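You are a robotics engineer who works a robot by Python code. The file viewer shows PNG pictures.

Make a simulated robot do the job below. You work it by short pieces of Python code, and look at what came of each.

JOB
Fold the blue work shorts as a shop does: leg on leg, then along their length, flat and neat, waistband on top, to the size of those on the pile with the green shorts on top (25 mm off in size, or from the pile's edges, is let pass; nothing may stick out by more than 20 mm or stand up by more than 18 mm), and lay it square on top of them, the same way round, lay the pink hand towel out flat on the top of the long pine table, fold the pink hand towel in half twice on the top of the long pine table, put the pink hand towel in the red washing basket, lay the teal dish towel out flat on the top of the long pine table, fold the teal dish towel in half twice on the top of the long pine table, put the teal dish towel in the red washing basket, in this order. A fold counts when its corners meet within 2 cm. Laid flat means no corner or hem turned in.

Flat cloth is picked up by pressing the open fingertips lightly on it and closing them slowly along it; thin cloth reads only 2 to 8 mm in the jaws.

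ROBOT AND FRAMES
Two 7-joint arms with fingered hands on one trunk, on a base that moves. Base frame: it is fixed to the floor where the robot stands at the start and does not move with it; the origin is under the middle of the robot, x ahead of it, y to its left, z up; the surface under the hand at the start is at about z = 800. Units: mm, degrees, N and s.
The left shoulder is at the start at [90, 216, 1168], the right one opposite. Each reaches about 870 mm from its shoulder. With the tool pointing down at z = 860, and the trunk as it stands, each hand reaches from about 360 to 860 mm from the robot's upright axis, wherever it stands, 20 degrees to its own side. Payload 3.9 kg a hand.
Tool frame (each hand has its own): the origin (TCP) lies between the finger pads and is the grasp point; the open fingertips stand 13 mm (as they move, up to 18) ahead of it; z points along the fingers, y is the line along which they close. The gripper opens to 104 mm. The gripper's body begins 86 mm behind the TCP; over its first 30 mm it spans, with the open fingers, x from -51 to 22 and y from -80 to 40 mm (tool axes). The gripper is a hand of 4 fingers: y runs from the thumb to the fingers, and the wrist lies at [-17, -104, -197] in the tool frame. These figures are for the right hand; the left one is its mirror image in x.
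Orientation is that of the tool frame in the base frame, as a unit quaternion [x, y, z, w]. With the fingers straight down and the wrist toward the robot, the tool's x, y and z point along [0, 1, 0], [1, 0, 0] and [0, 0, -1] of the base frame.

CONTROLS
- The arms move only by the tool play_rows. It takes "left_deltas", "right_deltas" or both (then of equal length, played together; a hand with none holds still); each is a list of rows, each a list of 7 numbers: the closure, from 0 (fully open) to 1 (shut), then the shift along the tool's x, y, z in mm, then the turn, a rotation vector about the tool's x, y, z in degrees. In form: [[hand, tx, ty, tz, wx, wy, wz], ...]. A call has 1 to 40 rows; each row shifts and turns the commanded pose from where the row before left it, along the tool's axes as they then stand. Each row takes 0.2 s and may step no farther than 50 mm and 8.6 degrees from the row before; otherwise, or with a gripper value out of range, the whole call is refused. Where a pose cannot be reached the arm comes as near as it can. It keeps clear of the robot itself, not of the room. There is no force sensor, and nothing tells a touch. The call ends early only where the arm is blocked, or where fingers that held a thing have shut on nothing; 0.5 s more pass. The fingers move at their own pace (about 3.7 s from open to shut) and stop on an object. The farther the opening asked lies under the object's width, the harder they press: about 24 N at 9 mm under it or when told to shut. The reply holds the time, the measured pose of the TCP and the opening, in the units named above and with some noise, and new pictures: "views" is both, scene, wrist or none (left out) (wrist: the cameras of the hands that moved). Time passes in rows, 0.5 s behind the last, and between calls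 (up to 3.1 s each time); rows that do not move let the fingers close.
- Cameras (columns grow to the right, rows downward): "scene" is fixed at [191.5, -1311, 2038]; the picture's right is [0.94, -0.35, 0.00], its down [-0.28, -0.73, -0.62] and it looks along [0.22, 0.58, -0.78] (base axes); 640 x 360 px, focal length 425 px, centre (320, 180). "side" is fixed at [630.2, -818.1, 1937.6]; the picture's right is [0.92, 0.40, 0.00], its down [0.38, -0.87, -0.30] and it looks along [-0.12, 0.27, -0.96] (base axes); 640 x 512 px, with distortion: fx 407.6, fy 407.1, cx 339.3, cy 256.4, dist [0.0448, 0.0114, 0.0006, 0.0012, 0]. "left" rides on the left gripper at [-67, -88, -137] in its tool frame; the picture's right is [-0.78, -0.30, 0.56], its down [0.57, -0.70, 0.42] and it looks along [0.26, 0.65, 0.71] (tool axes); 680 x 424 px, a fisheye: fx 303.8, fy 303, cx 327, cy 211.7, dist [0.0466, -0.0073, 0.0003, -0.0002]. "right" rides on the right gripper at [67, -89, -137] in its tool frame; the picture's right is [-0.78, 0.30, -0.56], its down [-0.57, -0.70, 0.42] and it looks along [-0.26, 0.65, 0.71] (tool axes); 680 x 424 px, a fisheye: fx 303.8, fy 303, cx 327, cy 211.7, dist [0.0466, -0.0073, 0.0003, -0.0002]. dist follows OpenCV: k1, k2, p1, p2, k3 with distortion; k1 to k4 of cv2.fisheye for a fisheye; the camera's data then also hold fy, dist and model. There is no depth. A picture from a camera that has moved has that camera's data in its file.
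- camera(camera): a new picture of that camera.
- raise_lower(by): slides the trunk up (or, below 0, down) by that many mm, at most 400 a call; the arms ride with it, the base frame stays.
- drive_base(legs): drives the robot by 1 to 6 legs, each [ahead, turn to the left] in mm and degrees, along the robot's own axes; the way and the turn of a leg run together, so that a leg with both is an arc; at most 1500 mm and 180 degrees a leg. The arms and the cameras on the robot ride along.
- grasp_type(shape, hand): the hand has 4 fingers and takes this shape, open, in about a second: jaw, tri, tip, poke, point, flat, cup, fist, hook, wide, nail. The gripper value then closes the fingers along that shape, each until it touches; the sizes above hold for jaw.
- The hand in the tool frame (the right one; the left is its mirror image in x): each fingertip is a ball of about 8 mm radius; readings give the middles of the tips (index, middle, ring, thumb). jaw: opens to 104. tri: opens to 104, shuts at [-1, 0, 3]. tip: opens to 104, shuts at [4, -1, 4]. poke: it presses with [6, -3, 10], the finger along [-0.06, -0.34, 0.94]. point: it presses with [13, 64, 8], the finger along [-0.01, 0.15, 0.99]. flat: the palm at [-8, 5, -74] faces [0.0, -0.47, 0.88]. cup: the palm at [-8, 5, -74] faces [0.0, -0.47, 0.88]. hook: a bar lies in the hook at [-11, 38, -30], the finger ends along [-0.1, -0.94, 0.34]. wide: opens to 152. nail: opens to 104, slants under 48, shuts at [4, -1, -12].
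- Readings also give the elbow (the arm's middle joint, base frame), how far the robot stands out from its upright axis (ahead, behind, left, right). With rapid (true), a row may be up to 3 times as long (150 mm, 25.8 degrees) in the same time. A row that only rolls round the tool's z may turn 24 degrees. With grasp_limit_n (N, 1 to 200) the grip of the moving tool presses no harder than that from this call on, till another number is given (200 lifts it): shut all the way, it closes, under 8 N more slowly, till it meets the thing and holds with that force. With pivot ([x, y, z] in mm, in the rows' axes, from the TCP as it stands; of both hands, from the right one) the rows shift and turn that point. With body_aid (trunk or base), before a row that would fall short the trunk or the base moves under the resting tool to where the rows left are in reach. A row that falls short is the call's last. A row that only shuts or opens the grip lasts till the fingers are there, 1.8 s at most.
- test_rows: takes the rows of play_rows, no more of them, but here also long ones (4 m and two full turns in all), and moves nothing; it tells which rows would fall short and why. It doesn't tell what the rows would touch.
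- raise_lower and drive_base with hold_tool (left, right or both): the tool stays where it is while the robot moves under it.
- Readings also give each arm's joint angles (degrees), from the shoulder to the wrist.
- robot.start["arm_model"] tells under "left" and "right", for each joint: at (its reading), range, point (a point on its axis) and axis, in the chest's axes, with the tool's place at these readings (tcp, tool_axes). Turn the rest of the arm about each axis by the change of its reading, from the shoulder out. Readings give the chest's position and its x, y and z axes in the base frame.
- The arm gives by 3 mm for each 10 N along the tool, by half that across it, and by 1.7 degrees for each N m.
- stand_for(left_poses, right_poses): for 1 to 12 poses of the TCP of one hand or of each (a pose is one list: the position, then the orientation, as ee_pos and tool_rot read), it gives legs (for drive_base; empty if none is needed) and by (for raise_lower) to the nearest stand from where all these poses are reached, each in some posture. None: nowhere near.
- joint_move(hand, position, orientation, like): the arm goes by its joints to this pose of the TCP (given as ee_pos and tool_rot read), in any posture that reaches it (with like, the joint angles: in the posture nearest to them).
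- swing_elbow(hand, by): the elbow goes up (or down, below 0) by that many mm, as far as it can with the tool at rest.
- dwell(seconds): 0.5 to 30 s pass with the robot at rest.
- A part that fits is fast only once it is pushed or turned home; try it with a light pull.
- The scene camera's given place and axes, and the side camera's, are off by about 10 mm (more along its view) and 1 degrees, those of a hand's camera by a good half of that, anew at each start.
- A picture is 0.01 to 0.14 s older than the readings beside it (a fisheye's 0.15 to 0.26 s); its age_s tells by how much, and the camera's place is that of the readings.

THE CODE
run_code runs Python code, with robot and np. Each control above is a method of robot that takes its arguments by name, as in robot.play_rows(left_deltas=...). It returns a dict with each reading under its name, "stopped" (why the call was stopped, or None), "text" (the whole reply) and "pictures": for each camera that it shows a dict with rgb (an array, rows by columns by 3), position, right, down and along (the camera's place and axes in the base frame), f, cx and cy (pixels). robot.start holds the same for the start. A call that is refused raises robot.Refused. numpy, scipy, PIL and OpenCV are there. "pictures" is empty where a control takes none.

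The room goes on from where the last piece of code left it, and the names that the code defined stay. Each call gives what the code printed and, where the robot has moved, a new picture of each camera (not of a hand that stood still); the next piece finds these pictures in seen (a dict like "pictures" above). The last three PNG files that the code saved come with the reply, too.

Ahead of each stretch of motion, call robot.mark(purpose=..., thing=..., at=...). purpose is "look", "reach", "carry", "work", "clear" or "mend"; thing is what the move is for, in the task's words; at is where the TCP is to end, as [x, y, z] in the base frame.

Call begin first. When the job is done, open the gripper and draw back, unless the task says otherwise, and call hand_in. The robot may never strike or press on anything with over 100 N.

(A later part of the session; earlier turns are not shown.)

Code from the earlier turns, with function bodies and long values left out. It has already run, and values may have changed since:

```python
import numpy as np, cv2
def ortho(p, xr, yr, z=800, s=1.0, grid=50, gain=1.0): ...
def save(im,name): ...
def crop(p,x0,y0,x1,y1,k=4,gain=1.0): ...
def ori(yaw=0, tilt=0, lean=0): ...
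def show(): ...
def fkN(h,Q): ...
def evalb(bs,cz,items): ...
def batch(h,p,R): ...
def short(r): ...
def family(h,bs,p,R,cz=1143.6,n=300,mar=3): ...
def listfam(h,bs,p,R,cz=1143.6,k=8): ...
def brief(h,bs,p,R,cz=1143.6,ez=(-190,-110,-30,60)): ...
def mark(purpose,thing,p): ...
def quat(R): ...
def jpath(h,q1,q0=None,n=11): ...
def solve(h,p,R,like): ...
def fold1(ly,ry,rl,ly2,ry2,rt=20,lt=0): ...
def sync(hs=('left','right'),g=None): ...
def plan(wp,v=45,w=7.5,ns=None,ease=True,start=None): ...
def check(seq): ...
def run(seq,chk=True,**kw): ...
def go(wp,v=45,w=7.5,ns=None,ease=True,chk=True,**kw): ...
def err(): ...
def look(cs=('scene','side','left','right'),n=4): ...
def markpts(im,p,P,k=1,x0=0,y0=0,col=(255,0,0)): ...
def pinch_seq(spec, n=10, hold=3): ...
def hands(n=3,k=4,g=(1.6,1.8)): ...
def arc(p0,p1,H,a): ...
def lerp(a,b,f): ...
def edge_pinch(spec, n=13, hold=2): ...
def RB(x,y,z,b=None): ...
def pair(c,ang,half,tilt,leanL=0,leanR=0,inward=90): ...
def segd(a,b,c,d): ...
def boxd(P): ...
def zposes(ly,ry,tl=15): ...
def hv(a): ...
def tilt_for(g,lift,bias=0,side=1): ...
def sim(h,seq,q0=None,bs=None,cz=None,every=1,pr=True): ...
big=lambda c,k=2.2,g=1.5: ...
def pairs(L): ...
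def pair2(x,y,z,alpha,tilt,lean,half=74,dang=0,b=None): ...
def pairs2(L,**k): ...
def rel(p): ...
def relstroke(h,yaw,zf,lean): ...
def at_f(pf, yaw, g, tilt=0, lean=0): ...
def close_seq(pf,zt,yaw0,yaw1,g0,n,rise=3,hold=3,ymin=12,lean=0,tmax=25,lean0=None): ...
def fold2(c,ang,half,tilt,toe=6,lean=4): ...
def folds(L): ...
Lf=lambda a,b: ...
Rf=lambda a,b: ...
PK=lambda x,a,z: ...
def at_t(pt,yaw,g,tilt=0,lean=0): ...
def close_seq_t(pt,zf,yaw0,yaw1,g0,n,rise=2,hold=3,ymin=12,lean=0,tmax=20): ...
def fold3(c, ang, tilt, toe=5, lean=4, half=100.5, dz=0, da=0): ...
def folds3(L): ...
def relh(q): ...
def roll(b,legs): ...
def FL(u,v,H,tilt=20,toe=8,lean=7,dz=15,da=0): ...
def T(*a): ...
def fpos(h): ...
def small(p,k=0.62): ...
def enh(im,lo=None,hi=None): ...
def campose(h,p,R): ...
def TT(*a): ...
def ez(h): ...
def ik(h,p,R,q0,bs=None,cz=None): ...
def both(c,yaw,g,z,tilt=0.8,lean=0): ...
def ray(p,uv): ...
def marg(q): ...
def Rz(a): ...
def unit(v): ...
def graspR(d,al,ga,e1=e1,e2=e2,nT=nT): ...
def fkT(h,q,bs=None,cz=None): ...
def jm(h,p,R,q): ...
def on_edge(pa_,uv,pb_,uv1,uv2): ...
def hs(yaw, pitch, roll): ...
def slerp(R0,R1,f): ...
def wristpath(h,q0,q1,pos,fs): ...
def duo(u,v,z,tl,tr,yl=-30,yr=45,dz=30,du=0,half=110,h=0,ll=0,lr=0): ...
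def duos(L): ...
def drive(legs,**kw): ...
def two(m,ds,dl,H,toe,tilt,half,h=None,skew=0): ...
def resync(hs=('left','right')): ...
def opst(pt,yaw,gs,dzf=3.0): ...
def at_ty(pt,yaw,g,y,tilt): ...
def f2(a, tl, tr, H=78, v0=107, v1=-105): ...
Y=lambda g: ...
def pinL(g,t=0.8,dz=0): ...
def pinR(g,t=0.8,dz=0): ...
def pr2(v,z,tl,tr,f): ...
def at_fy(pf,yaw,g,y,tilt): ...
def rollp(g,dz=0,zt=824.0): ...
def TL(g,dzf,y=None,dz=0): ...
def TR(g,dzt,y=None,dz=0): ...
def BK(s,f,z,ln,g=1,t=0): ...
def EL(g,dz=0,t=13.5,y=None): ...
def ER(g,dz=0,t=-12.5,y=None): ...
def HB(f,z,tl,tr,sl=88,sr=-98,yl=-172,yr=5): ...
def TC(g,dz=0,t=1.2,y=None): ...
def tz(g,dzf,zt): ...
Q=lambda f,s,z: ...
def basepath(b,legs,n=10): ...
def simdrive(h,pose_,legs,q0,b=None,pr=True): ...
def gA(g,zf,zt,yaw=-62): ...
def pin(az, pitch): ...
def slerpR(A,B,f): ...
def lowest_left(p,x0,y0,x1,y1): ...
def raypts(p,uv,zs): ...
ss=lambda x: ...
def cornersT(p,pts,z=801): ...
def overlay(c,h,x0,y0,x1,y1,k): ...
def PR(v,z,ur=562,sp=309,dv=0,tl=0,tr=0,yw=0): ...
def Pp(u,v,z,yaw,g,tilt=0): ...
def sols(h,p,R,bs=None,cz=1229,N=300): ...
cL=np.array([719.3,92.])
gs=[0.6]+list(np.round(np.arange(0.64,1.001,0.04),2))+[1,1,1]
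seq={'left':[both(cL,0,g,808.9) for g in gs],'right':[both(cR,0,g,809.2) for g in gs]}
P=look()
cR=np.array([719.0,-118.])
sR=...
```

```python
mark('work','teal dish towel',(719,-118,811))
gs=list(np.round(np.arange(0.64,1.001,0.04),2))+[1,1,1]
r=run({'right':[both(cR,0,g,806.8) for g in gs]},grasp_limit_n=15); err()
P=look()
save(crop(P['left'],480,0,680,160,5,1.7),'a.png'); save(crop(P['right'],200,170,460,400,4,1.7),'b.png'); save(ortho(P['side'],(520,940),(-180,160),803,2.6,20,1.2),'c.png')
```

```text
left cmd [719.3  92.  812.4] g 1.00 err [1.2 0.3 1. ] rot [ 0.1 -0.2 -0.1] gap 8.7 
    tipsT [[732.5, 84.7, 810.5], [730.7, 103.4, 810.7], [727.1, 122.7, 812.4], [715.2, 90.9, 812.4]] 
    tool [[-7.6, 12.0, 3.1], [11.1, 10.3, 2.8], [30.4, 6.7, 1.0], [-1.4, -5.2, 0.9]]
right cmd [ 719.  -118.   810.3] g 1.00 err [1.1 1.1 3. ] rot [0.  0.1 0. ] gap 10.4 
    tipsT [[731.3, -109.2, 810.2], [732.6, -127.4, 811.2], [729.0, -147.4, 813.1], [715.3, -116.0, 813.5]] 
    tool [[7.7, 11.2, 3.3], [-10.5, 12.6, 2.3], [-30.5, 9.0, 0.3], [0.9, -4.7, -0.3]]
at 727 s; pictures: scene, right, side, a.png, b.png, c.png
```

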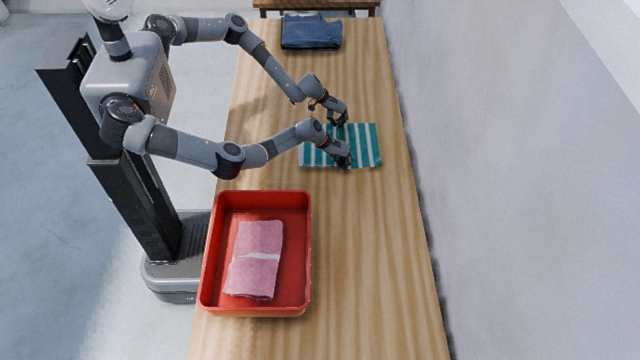

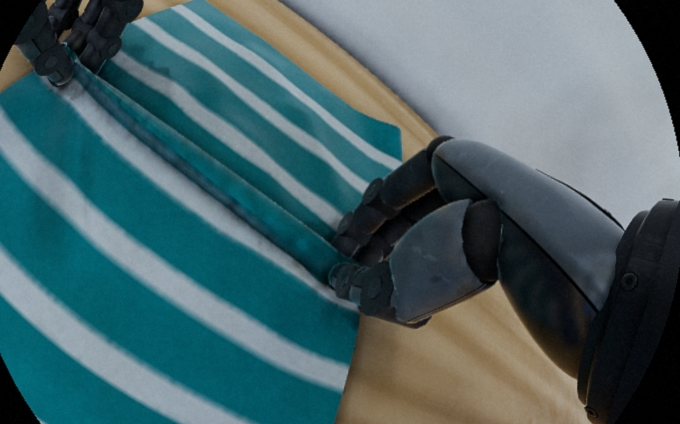

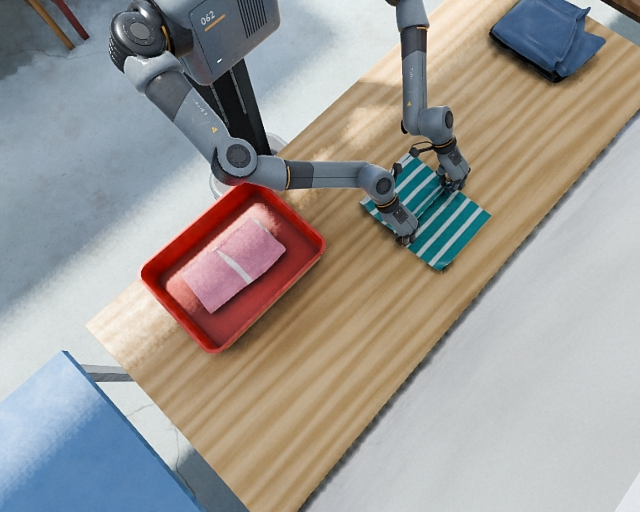

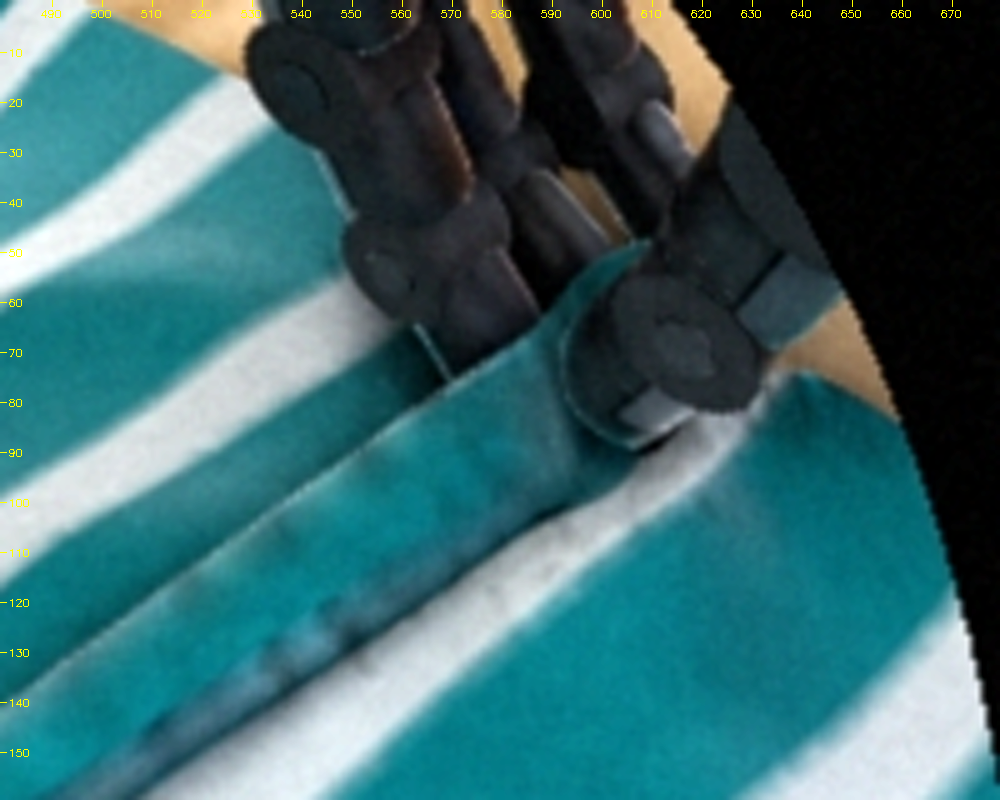

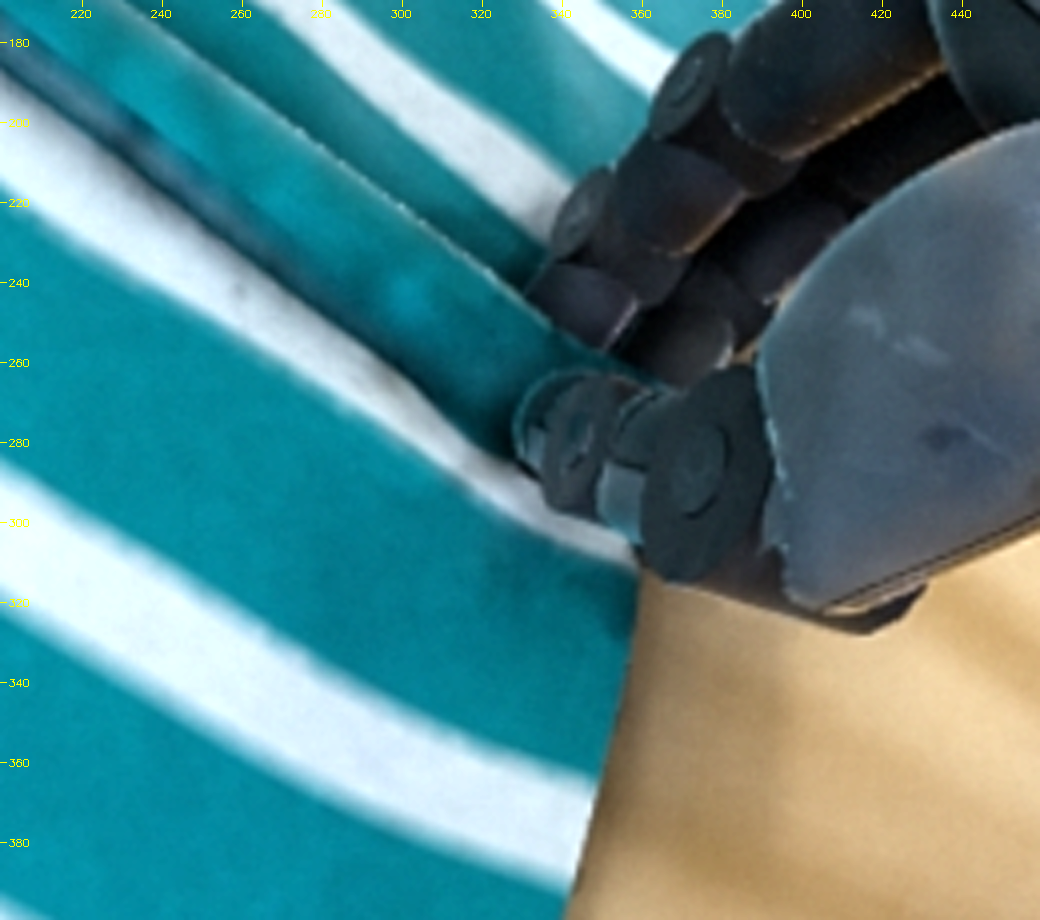

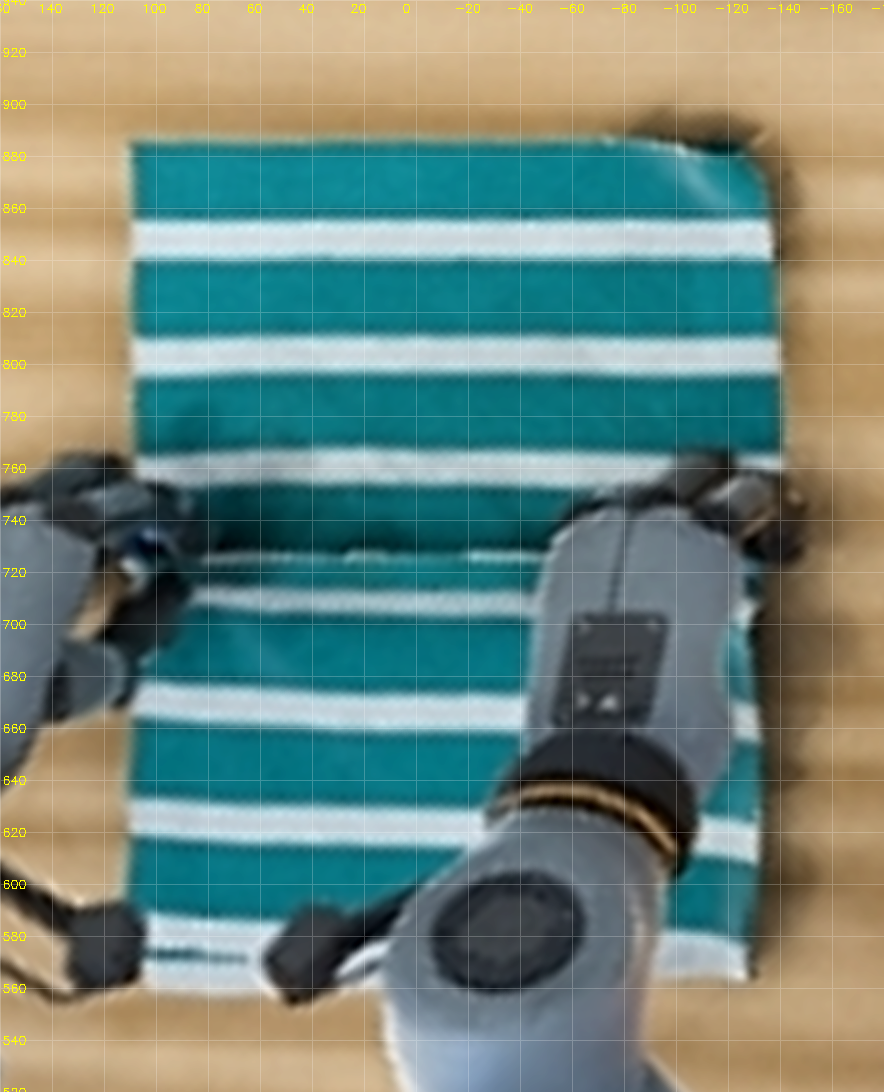

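```python
def P2(u,z,vl=92,vr=-118,tl=0.8,dz=-1.5,du=0,g=1):
    return (np.array([u,vl,z]),ori(0,tl,0),g),(np.array([u+du,vr,z+dz]),ori(0,tl,0),g)
W_=[P2(719.3,826),P2(719.3,880,92.5,-118.5),P2(716,950,93,-119),P2(700,995,93,-119),P2(670,1012,93,-119)]
seq=plan({'left':[w[0] for w in W_],'right':[w[1] for w in W_]},ns=[2,4,4,4,4],ease=False)
mark('work','teal dish towel',(670,-119,1010))
r=run(seq); err()
P=look()
save(crop(P['left'],0,0,680,424,1.5,1.7),'a.png'); save(crop(P['right'],0,0,680,424,1.5,1.7),'b.png'); save(crop(P['scene'],280,60,400,180,8,1.2),'c.png')
```

```text
left cmd [ 670.   93. 1012.] g 1.00 err [ 2.1 -0.1 -0.1] rot [ 0.1 -0.4 -0.2] gap 8.7 
    tipsT [[684.1, 85.3, 1009.0], [682.3, 104.0, 1009.2], [678.6, 123.3, 1010.8], [666.9, 91.4, 1010.9]] 
    tool [[-7.6, 12.0, 3.1], [11.1, 10.3, 2.8], [30.4, 6.7, 1.0], [-1.4, -5.2, 0.9]]
right cmd [ 670.  -119.  1010.5] g 1.00 err [ 0.9  0.4 -0.2] rot [ 0.1  0.  -0.1] gap 9.9 
    tipsT [[682.1, -110.8, 1007.1], [683.5, -129.0, 1008.2], [679.7, -148.5, 1010.0], [666.2, -117.7, 1010.5]] 
    tool [[7.7, 11.2, 3.3], [-10.5, 12.6, 2.3], [-30.0, 8.8, 0.4], [0.9, -4.7, -0.3]]
at 733 s; pictures: scene, right, left, side, a.png, b.png, c.png
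```

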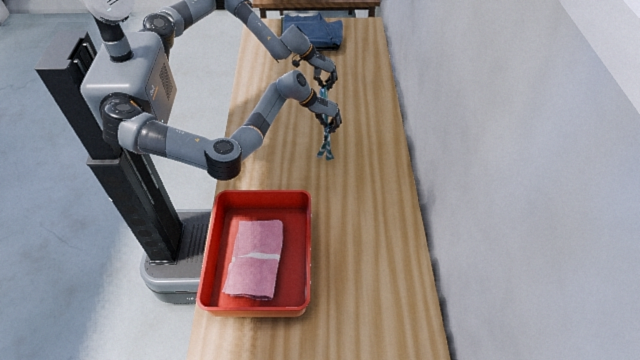

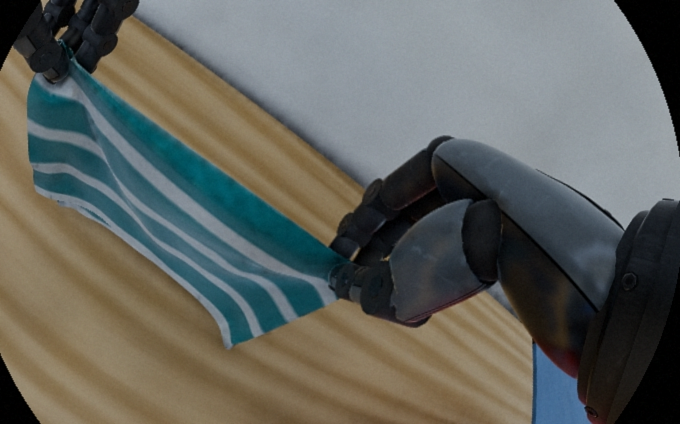

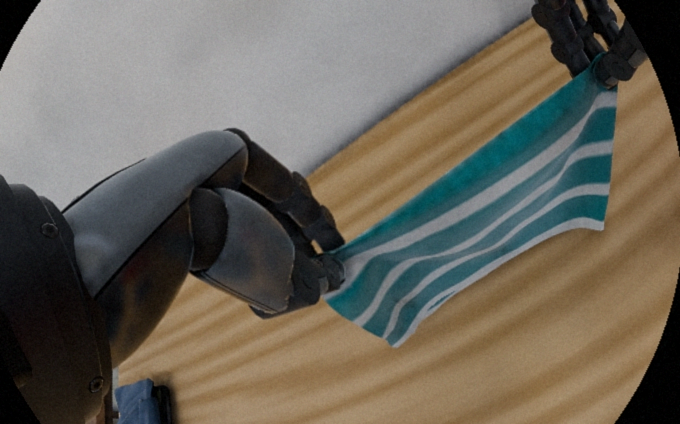

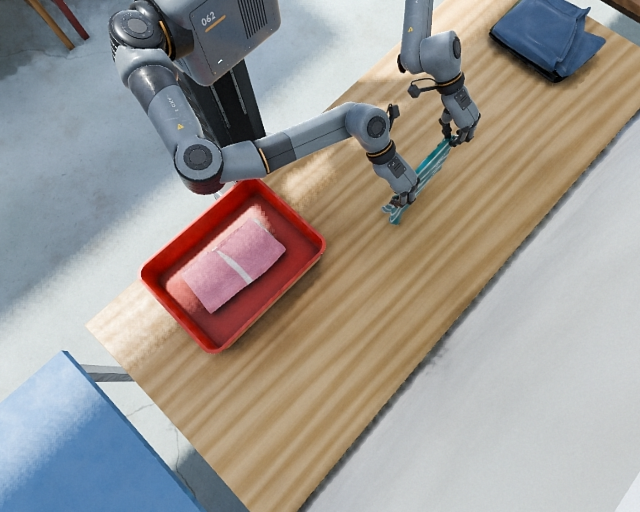

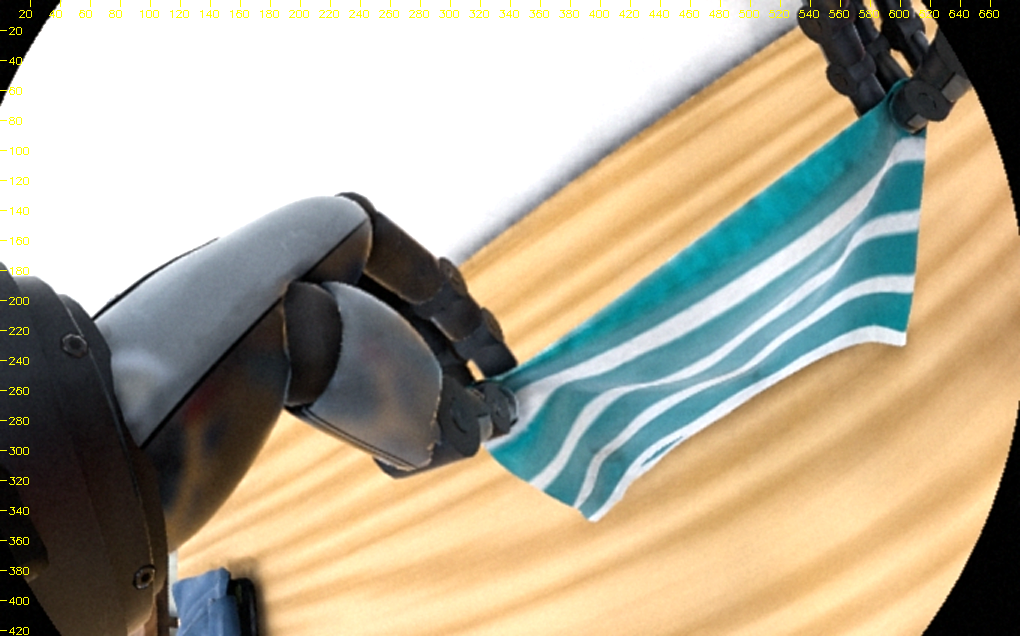

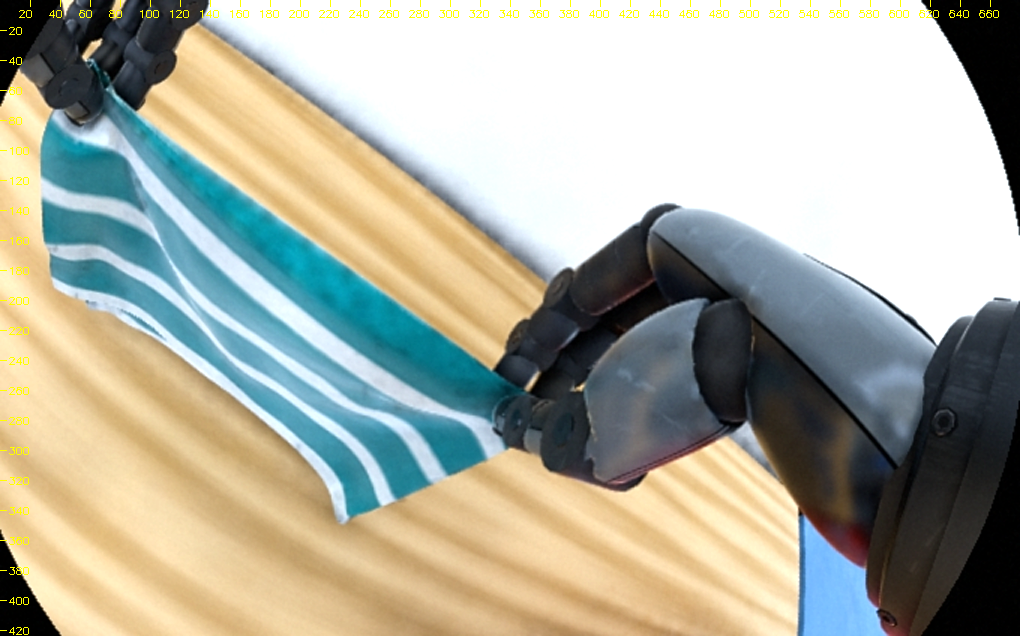

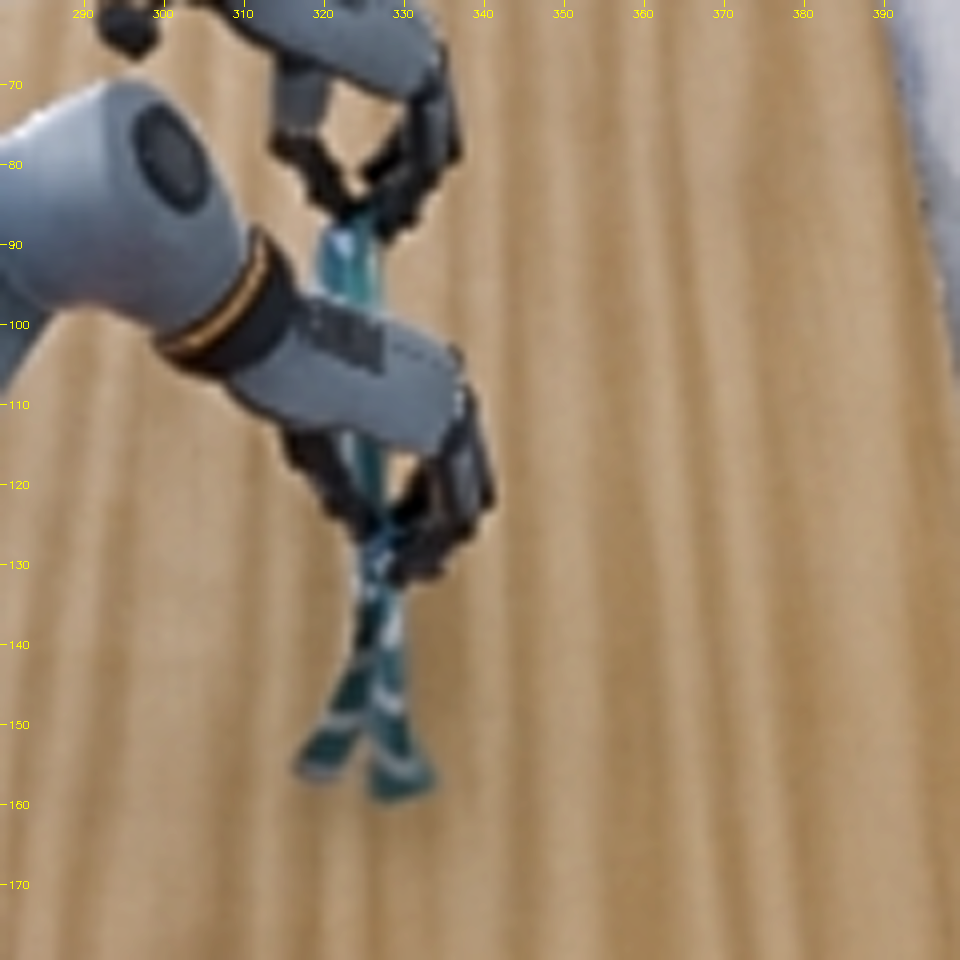

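```python
print(TT((P['left'],(395,347)),(P['right'],(36,191))))
print(TT((P['left'],(603,230)),(P['right'],(230,349)),(P['scene'],(316.5,155.5))))
save(crop(P['left'],360,270,480,370,8,1.7),'a.png'); save(crop(P['right'],15,150,135,250,8,1.7),'b.png'); save(crop(P['side'],370,120,480,235,8,1.2),'c.png')
```

```text
(array([642.5, 119.2, 870.2]), array([0.3, 0.3]))
(array([ 632.9, -112. ,  844.8]), array([2.8, 2.9, 2.3]))
at 733 s; pictures: a.png, b.png, c.png
```

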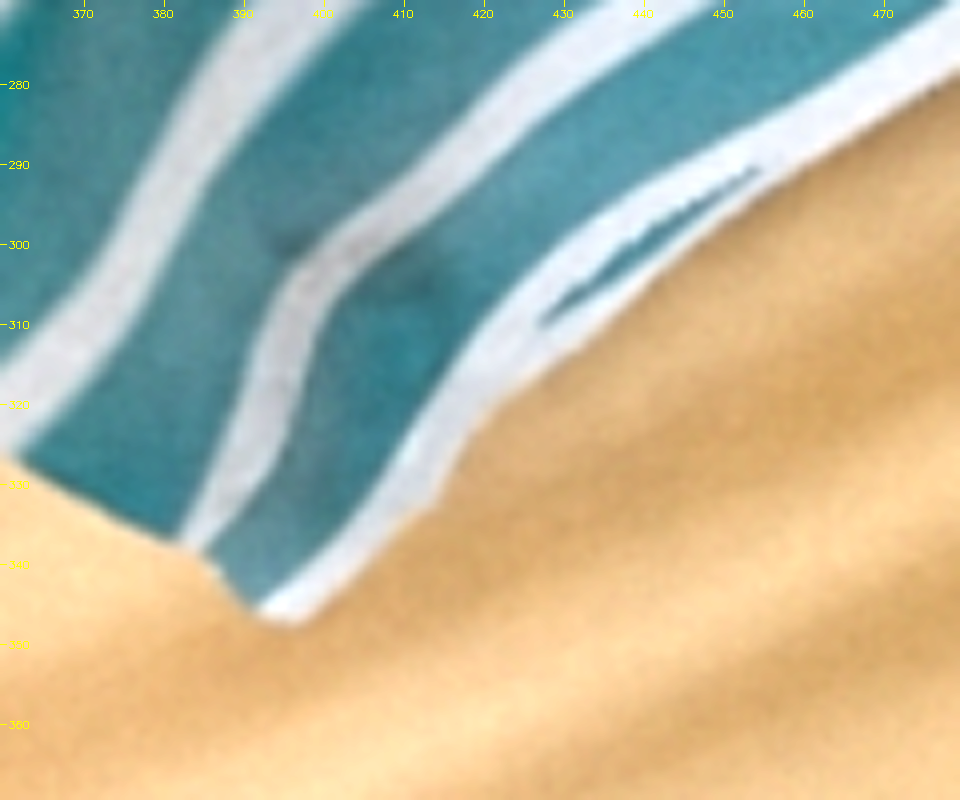

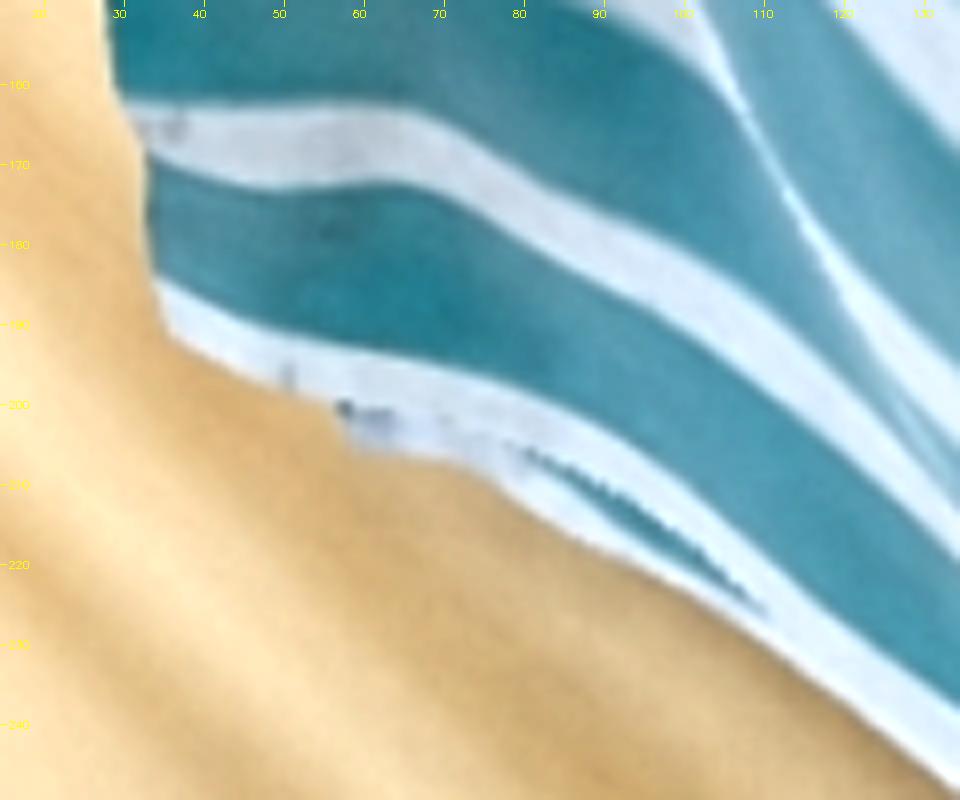

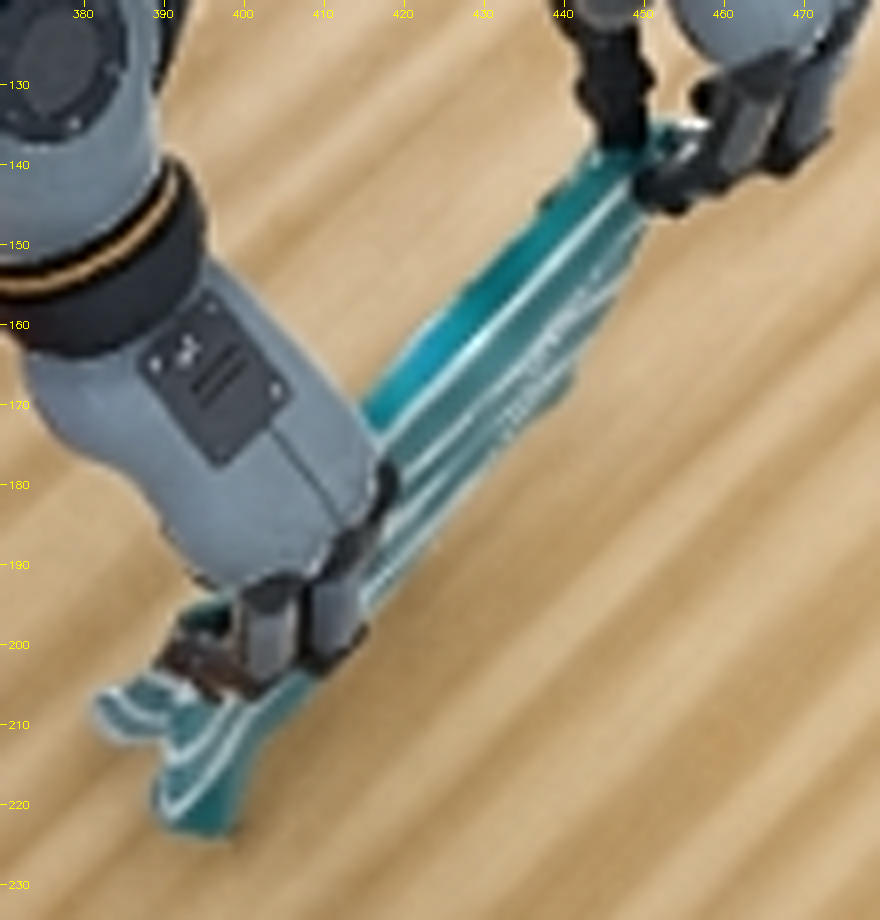

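```python
for a,b in [((397,347.5),(36,191)),((414,332.5),(59,206)),((382,337.5),(33,168)),((362,326),(29,133)),((427,310),(80,206))]:
    print(TT((P['left'],a),(P['right'],b)))
print(TT((P['side'],(398,224)),(P['scene'],(334,157))), TT((P['side'],(390,222)),(P['scene'],(326,159))), TT((P['side'],(381,207)),(P['scene'],(316,155.5))))
save(crop(P['left'],300,230,480,380,5.5,1.4),'a.png'); save(crop(P['right'],10,30,190,250,4.5,1.4),'b.png')
```

```text
(array([640.6, 116. , 875.4]), array([1., 1.]))
(array([652.5, 102.7, 845.8]), array([0.2, 0.2]))
(array([645.5, 113.7, 909.6]), array([0.4, 0.4]))
(array([647.9, 108.6, 954.3]), array([1.5, 1.5]))
(array([661. ,  77.5, 864.5]), array([0.2, 0.2]))
(array([ 702.3, -115.8,  839.5]), array([0.9, 0.9])) (array([ 675.7, -121.9,  832.5]), array([5.4, 5.4])) (array([ 632.9, -111.8,  846.3]), array([0.2, 0.2]))
at 733 s; pictures: a.png, b.png
```

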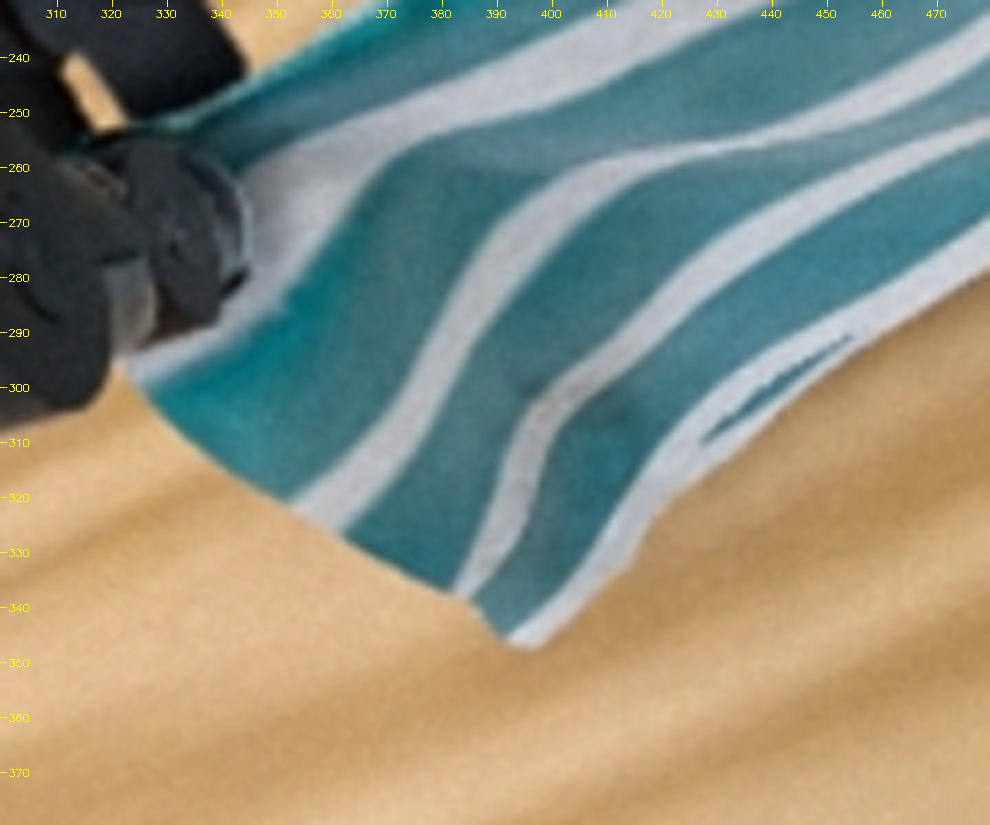

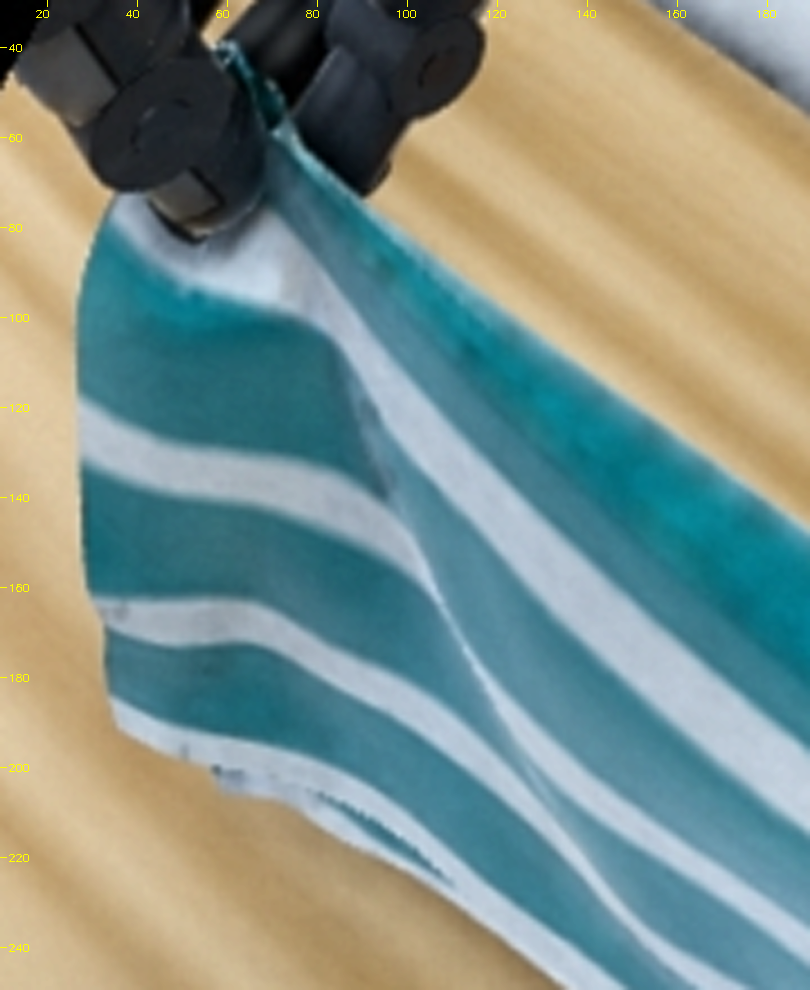

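```python
W_=[P2(610,1014,93,-119),P2(552,1006,93,-119),P2(546,992,93,-119),P2(570,974,93,-119),P2(612,960,93,-119),P2(665,912,93,-119),P2(715,860,93,-119),P2(743,831,93,-119),P2(755,821,93,-119)]
seq=plan({'left':[w[0] for w in W_],'right':[w[1] for w in W_]},ns=[3,3,2,2,3,4,4,3,2],ease=False)
print(check(seq))
mark('work','teal dish towel',(755,-119,820))
r=run(seq); show(); err()
P=look()
save(ortho(P['left'],(540,820),(-180,160),806,2.8,20,1.5),'a.png'); save(ortho(P['right'],(540,820),(-180,160),808,2.8,20,1.5),'b.png'); save(ortho(P['side'],(540,820),(-180,160),806,2.8,20,1.2),'c.png')
```

```text
None
t 738.9 stopped None base [  24.2 -126.9   -0.2] chest z 1231.0
left [756.   92.8 820.7] ypr [ 0.1  0.6 -0.1] gap 8.7 q [61.0, 45.0, -86.0, 68.0, 45.0, -36.0, 64.0] elb [ 350.  236. 1152.]
   tips [[-7.6, 12.0, 3.1], [11.1, 10.3, 2.8], [30.4, 6.7, 1.0], [-1.4, -5.2, 0.9]]
right [ 755.5 -118.4  819.6] ypr [-0.   0.5  0.1] gap 9.9 q [67.0, 13.0, -85.0, 47.0, 40.0, -47.0, 72.0] elb [ 377. -330. 1123.]
   tips [[7.7, 11.2, 3.3], [-10.5, 12.6, 2.3], [-30.0, 8.8, 0.4], [0.9, -4.7, -0.3]]
left cmd [755.  93. 821.] g 1.00 err [ 1.  -0.2 -0.3] rot [ 0.2 -0.1 -0.1] gap 8.7 
    tipsT [[768.0, 85.2, 817.7], [766.3, 103.9, 818.0], [762.6, 123.2, 819.7], [750.8, 91.4, 819.7]] 
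    tool [[-7.6, 12.0, 3.1], [11.1, 10.3, 2.8], [30.4, 6.7, 1.0], [-1.4, -5.2, 0.9]]
right cmd [ 755.  -119.   819.5] g 1.00 err [0.5 0.6 0.1] rot [0.3 0.1 0. ] gap 9.9 
    tipsT [[766.7, -110.7, 816.4], [768.1, -128.9, 817.4], [764.2, -148.4, 819.2], [750.8, -117.5, 819.9]] 
    tool [[7.7, 11.2, 3.3], [-10.5, 12.6, 2.3], [-30.0, 8.8, 0.4], [0.9, -4.7, -0.3]]
at 739 s; pictures: scene, right, left, side, a.png, b.png, c.png
```

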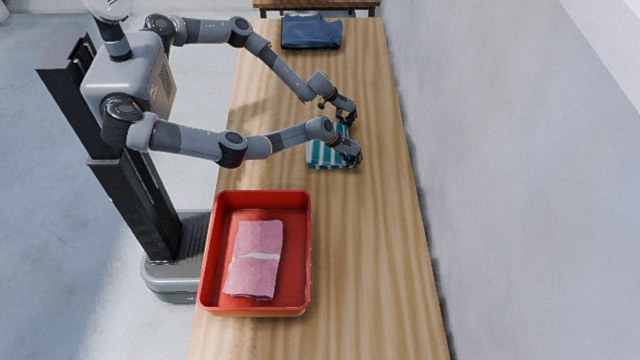

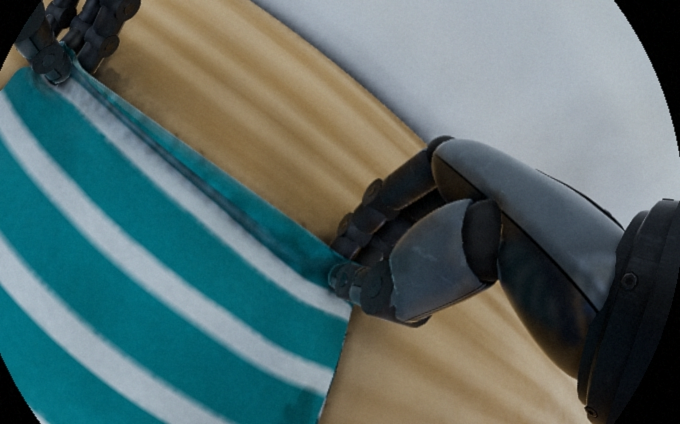

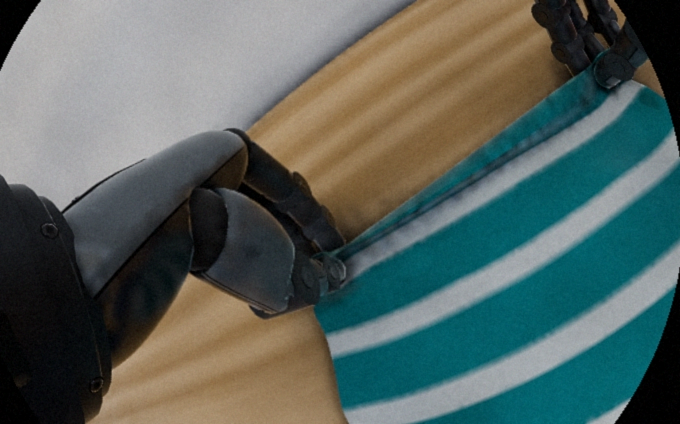

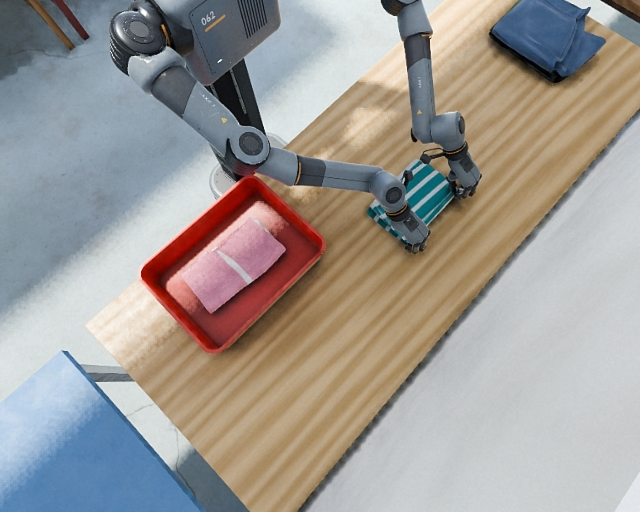

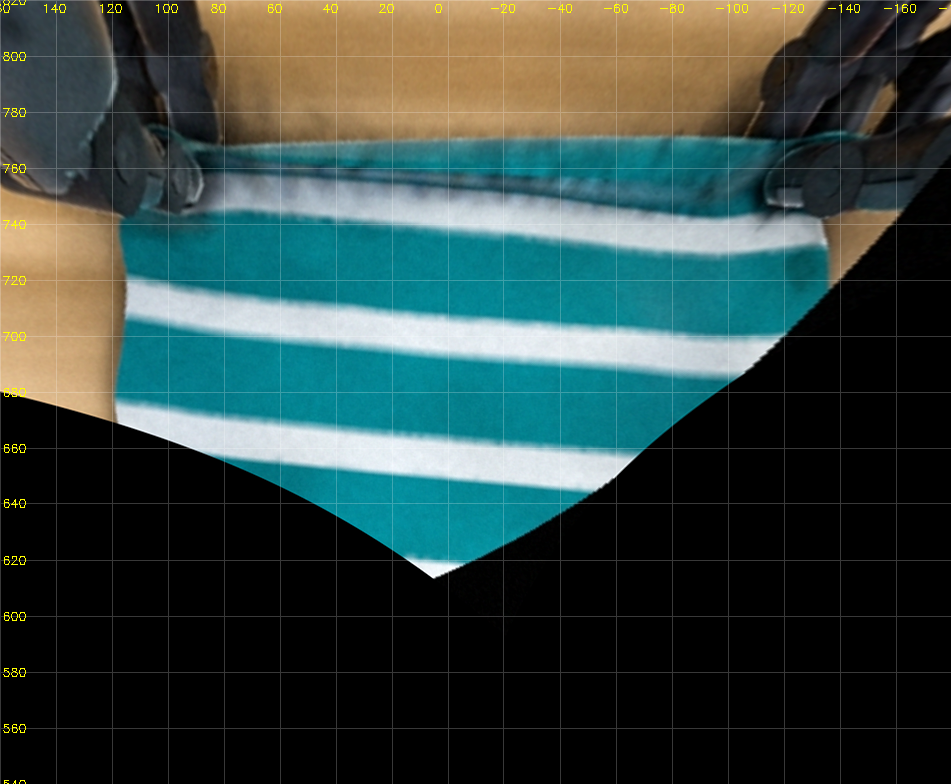

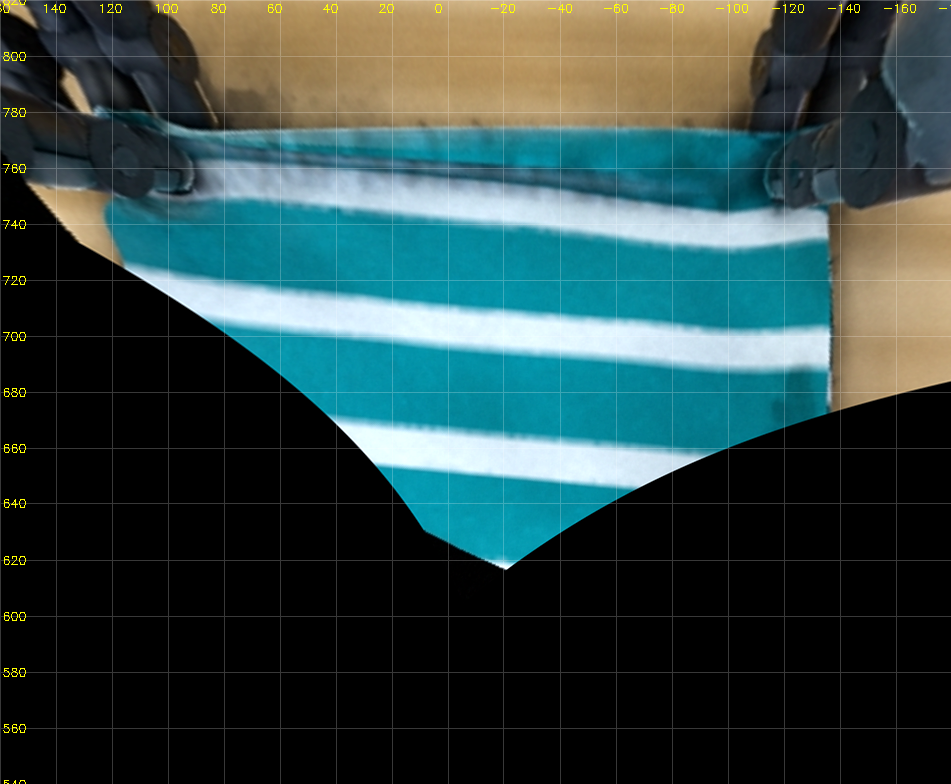

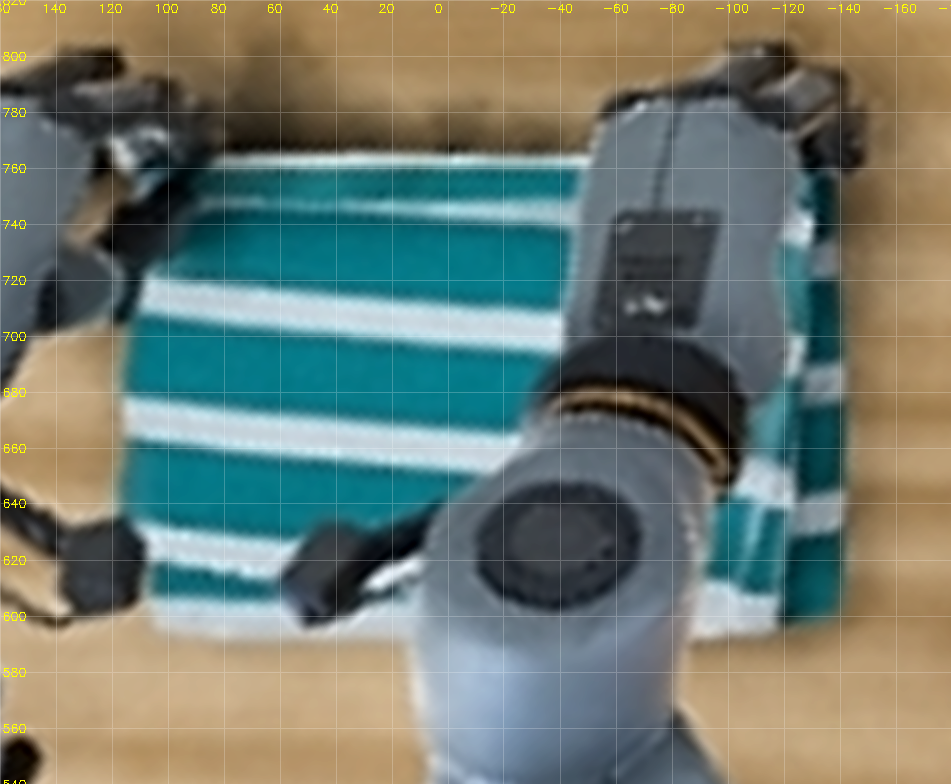

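```python
def rel2(v,zt):
    return [at_ty((751,v,zt),0,0.92,6,2),at_ty((752,v,zt),0,0.84,10,4),at_ty((754,v,zt),0,0.76,15,6),at_ty((757,v,zt),0,0.7,20,8),at_ty((759,v,zt+1),0,0.68,24,9),at_ty((759,v,zt+10),0,0.68,25,9),at_ty((754,v,zt+32),0,0.68,25,8)]
sL=rel2(93,818.5); sR=rel2(-119,817.5)
s2=plan({'left':[Pp(730,93,890,0,0.68,4),Pp(625,93,885,0,0.68,0)],'right':[Pp(730,-119,890,0,0.68,4),Pp(625,-119,885,0,0.68,0)]},ns=[3,5],ease=False,start={'left':sL[-1],'right':sR[-1]})
seq={'left':sL+s2['left'],'right':sR+s2['right']}
print([np.round(p).tolist() for p,R,g in seq['right']]); print(check(seq))
```

```text
[[757.0, -119.0, 821.0], [762.0, -119.0, 821.0], [769.0, -119.0, 822.0], [776.0, -119.0, 823.0], [782.0, -119.0, 825.0], [783.0, -119.0, 834.0], [778.0, -119.0, 856.0], [763.0, -119.0, 872.0], [747.0, -119.0, 885.0], [730.0, -119.0, 890.0], [711.0, -119.0, 890.0], [692.0, -119.0, 890.0], [671.0, -119.0, 889.0], [648.0, -119.0, 887.0], [625.0, -119.0, 885.0]]
None
at 739 s; pictures: scene, side
```

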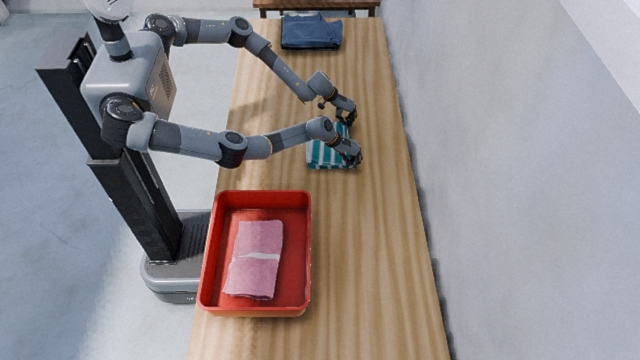

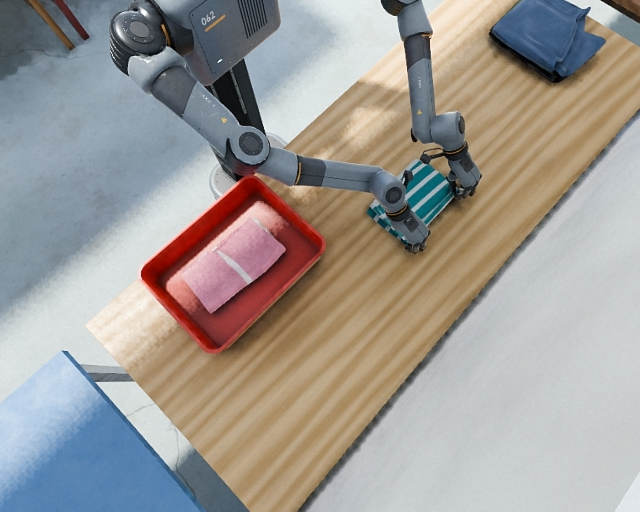

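```python
def rel2(v,zt):
    return [at_ty((751,v,zt),0,0.9,5,1.5),at_ty((751,v,zt),0,0.85,7,3),at_ty((752,v,zt),0,0.8,11,4.5),at_ty((753,v,zt),0,0.75,15,6),at_ty((755,v,zt),0,0.7,19,7.5),at_ty((758,v,zt),0,0.68,22,9),at_ty((760,v,zt+1),0,0.68,24,9),at_ty((760,v,zt+10),0,0.68,25,9),at_ty((754,v,zt+32),0,0.68,25,8)]
sL=rel2(93,818.5); sR=rel2(-119,817.5)
s2=plan({'left':[Pp(730,93,890,0,0.68,4),Pp(625,93,885,0,0.68,0)],'right':[Pp(730,-119,890,0,0.68,4),Pp(625,-119,885,0,0.68,0)]},ns=[3,5],ease=False,start={'left':sL[-1],'right':sR[-1]})
seq={'left':sL+s2['left'],'right':sR+s2['right']}
mark('clear','teal dish towel',(625,-119,885))
r=run(seq); show()
P=look(); PC=P
save(ortho(P['left'],(560,820),(-180,160),805,2.8,20,1.5),'a.png'); save(ortho(P['right'],(560,820),(-180,160),808,2.8,20,1.5),'b.png'); save(ortho(P['side'],(560,820),(-180,160),806,2.8,20,1.2),'c.png')
```

```text
t 742.8 stopped None base [  24.2 -126.9   -0.2] chest z 1230.4
left [625.   93.8 884.4] ypr [-0.2  0.1  0.2] gap 30.7 q [55.0, 71.0, -82.0, 111.0, 32.0, -49.0, 78.0] elb [ 276.  331. 1200.]
   tips [[-8.0, 24.2, 4.8], [11.2, 24.5, 3.8], [32.0, 24.8, 1.1], [0.8, -25.4, 3.5]]
right [ 625.6 -119.5  885.4] ypr [-0.2  0.1 -0.1] gap 32.5 q [64.0, 36.0, -83.0, 98.0, 30.0, -70.0, 89.0] elb [ 368. -445. 1143.]
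   tips [[8.0, 24.7, 4.8], [-11.3, 24.5, 4.5], [-32.1, 25.5, -0.1], [0.1, -24.4, 3.7]]
at 743 s; pictures: scene, right, left, side, a.png, b.png, c.png
```

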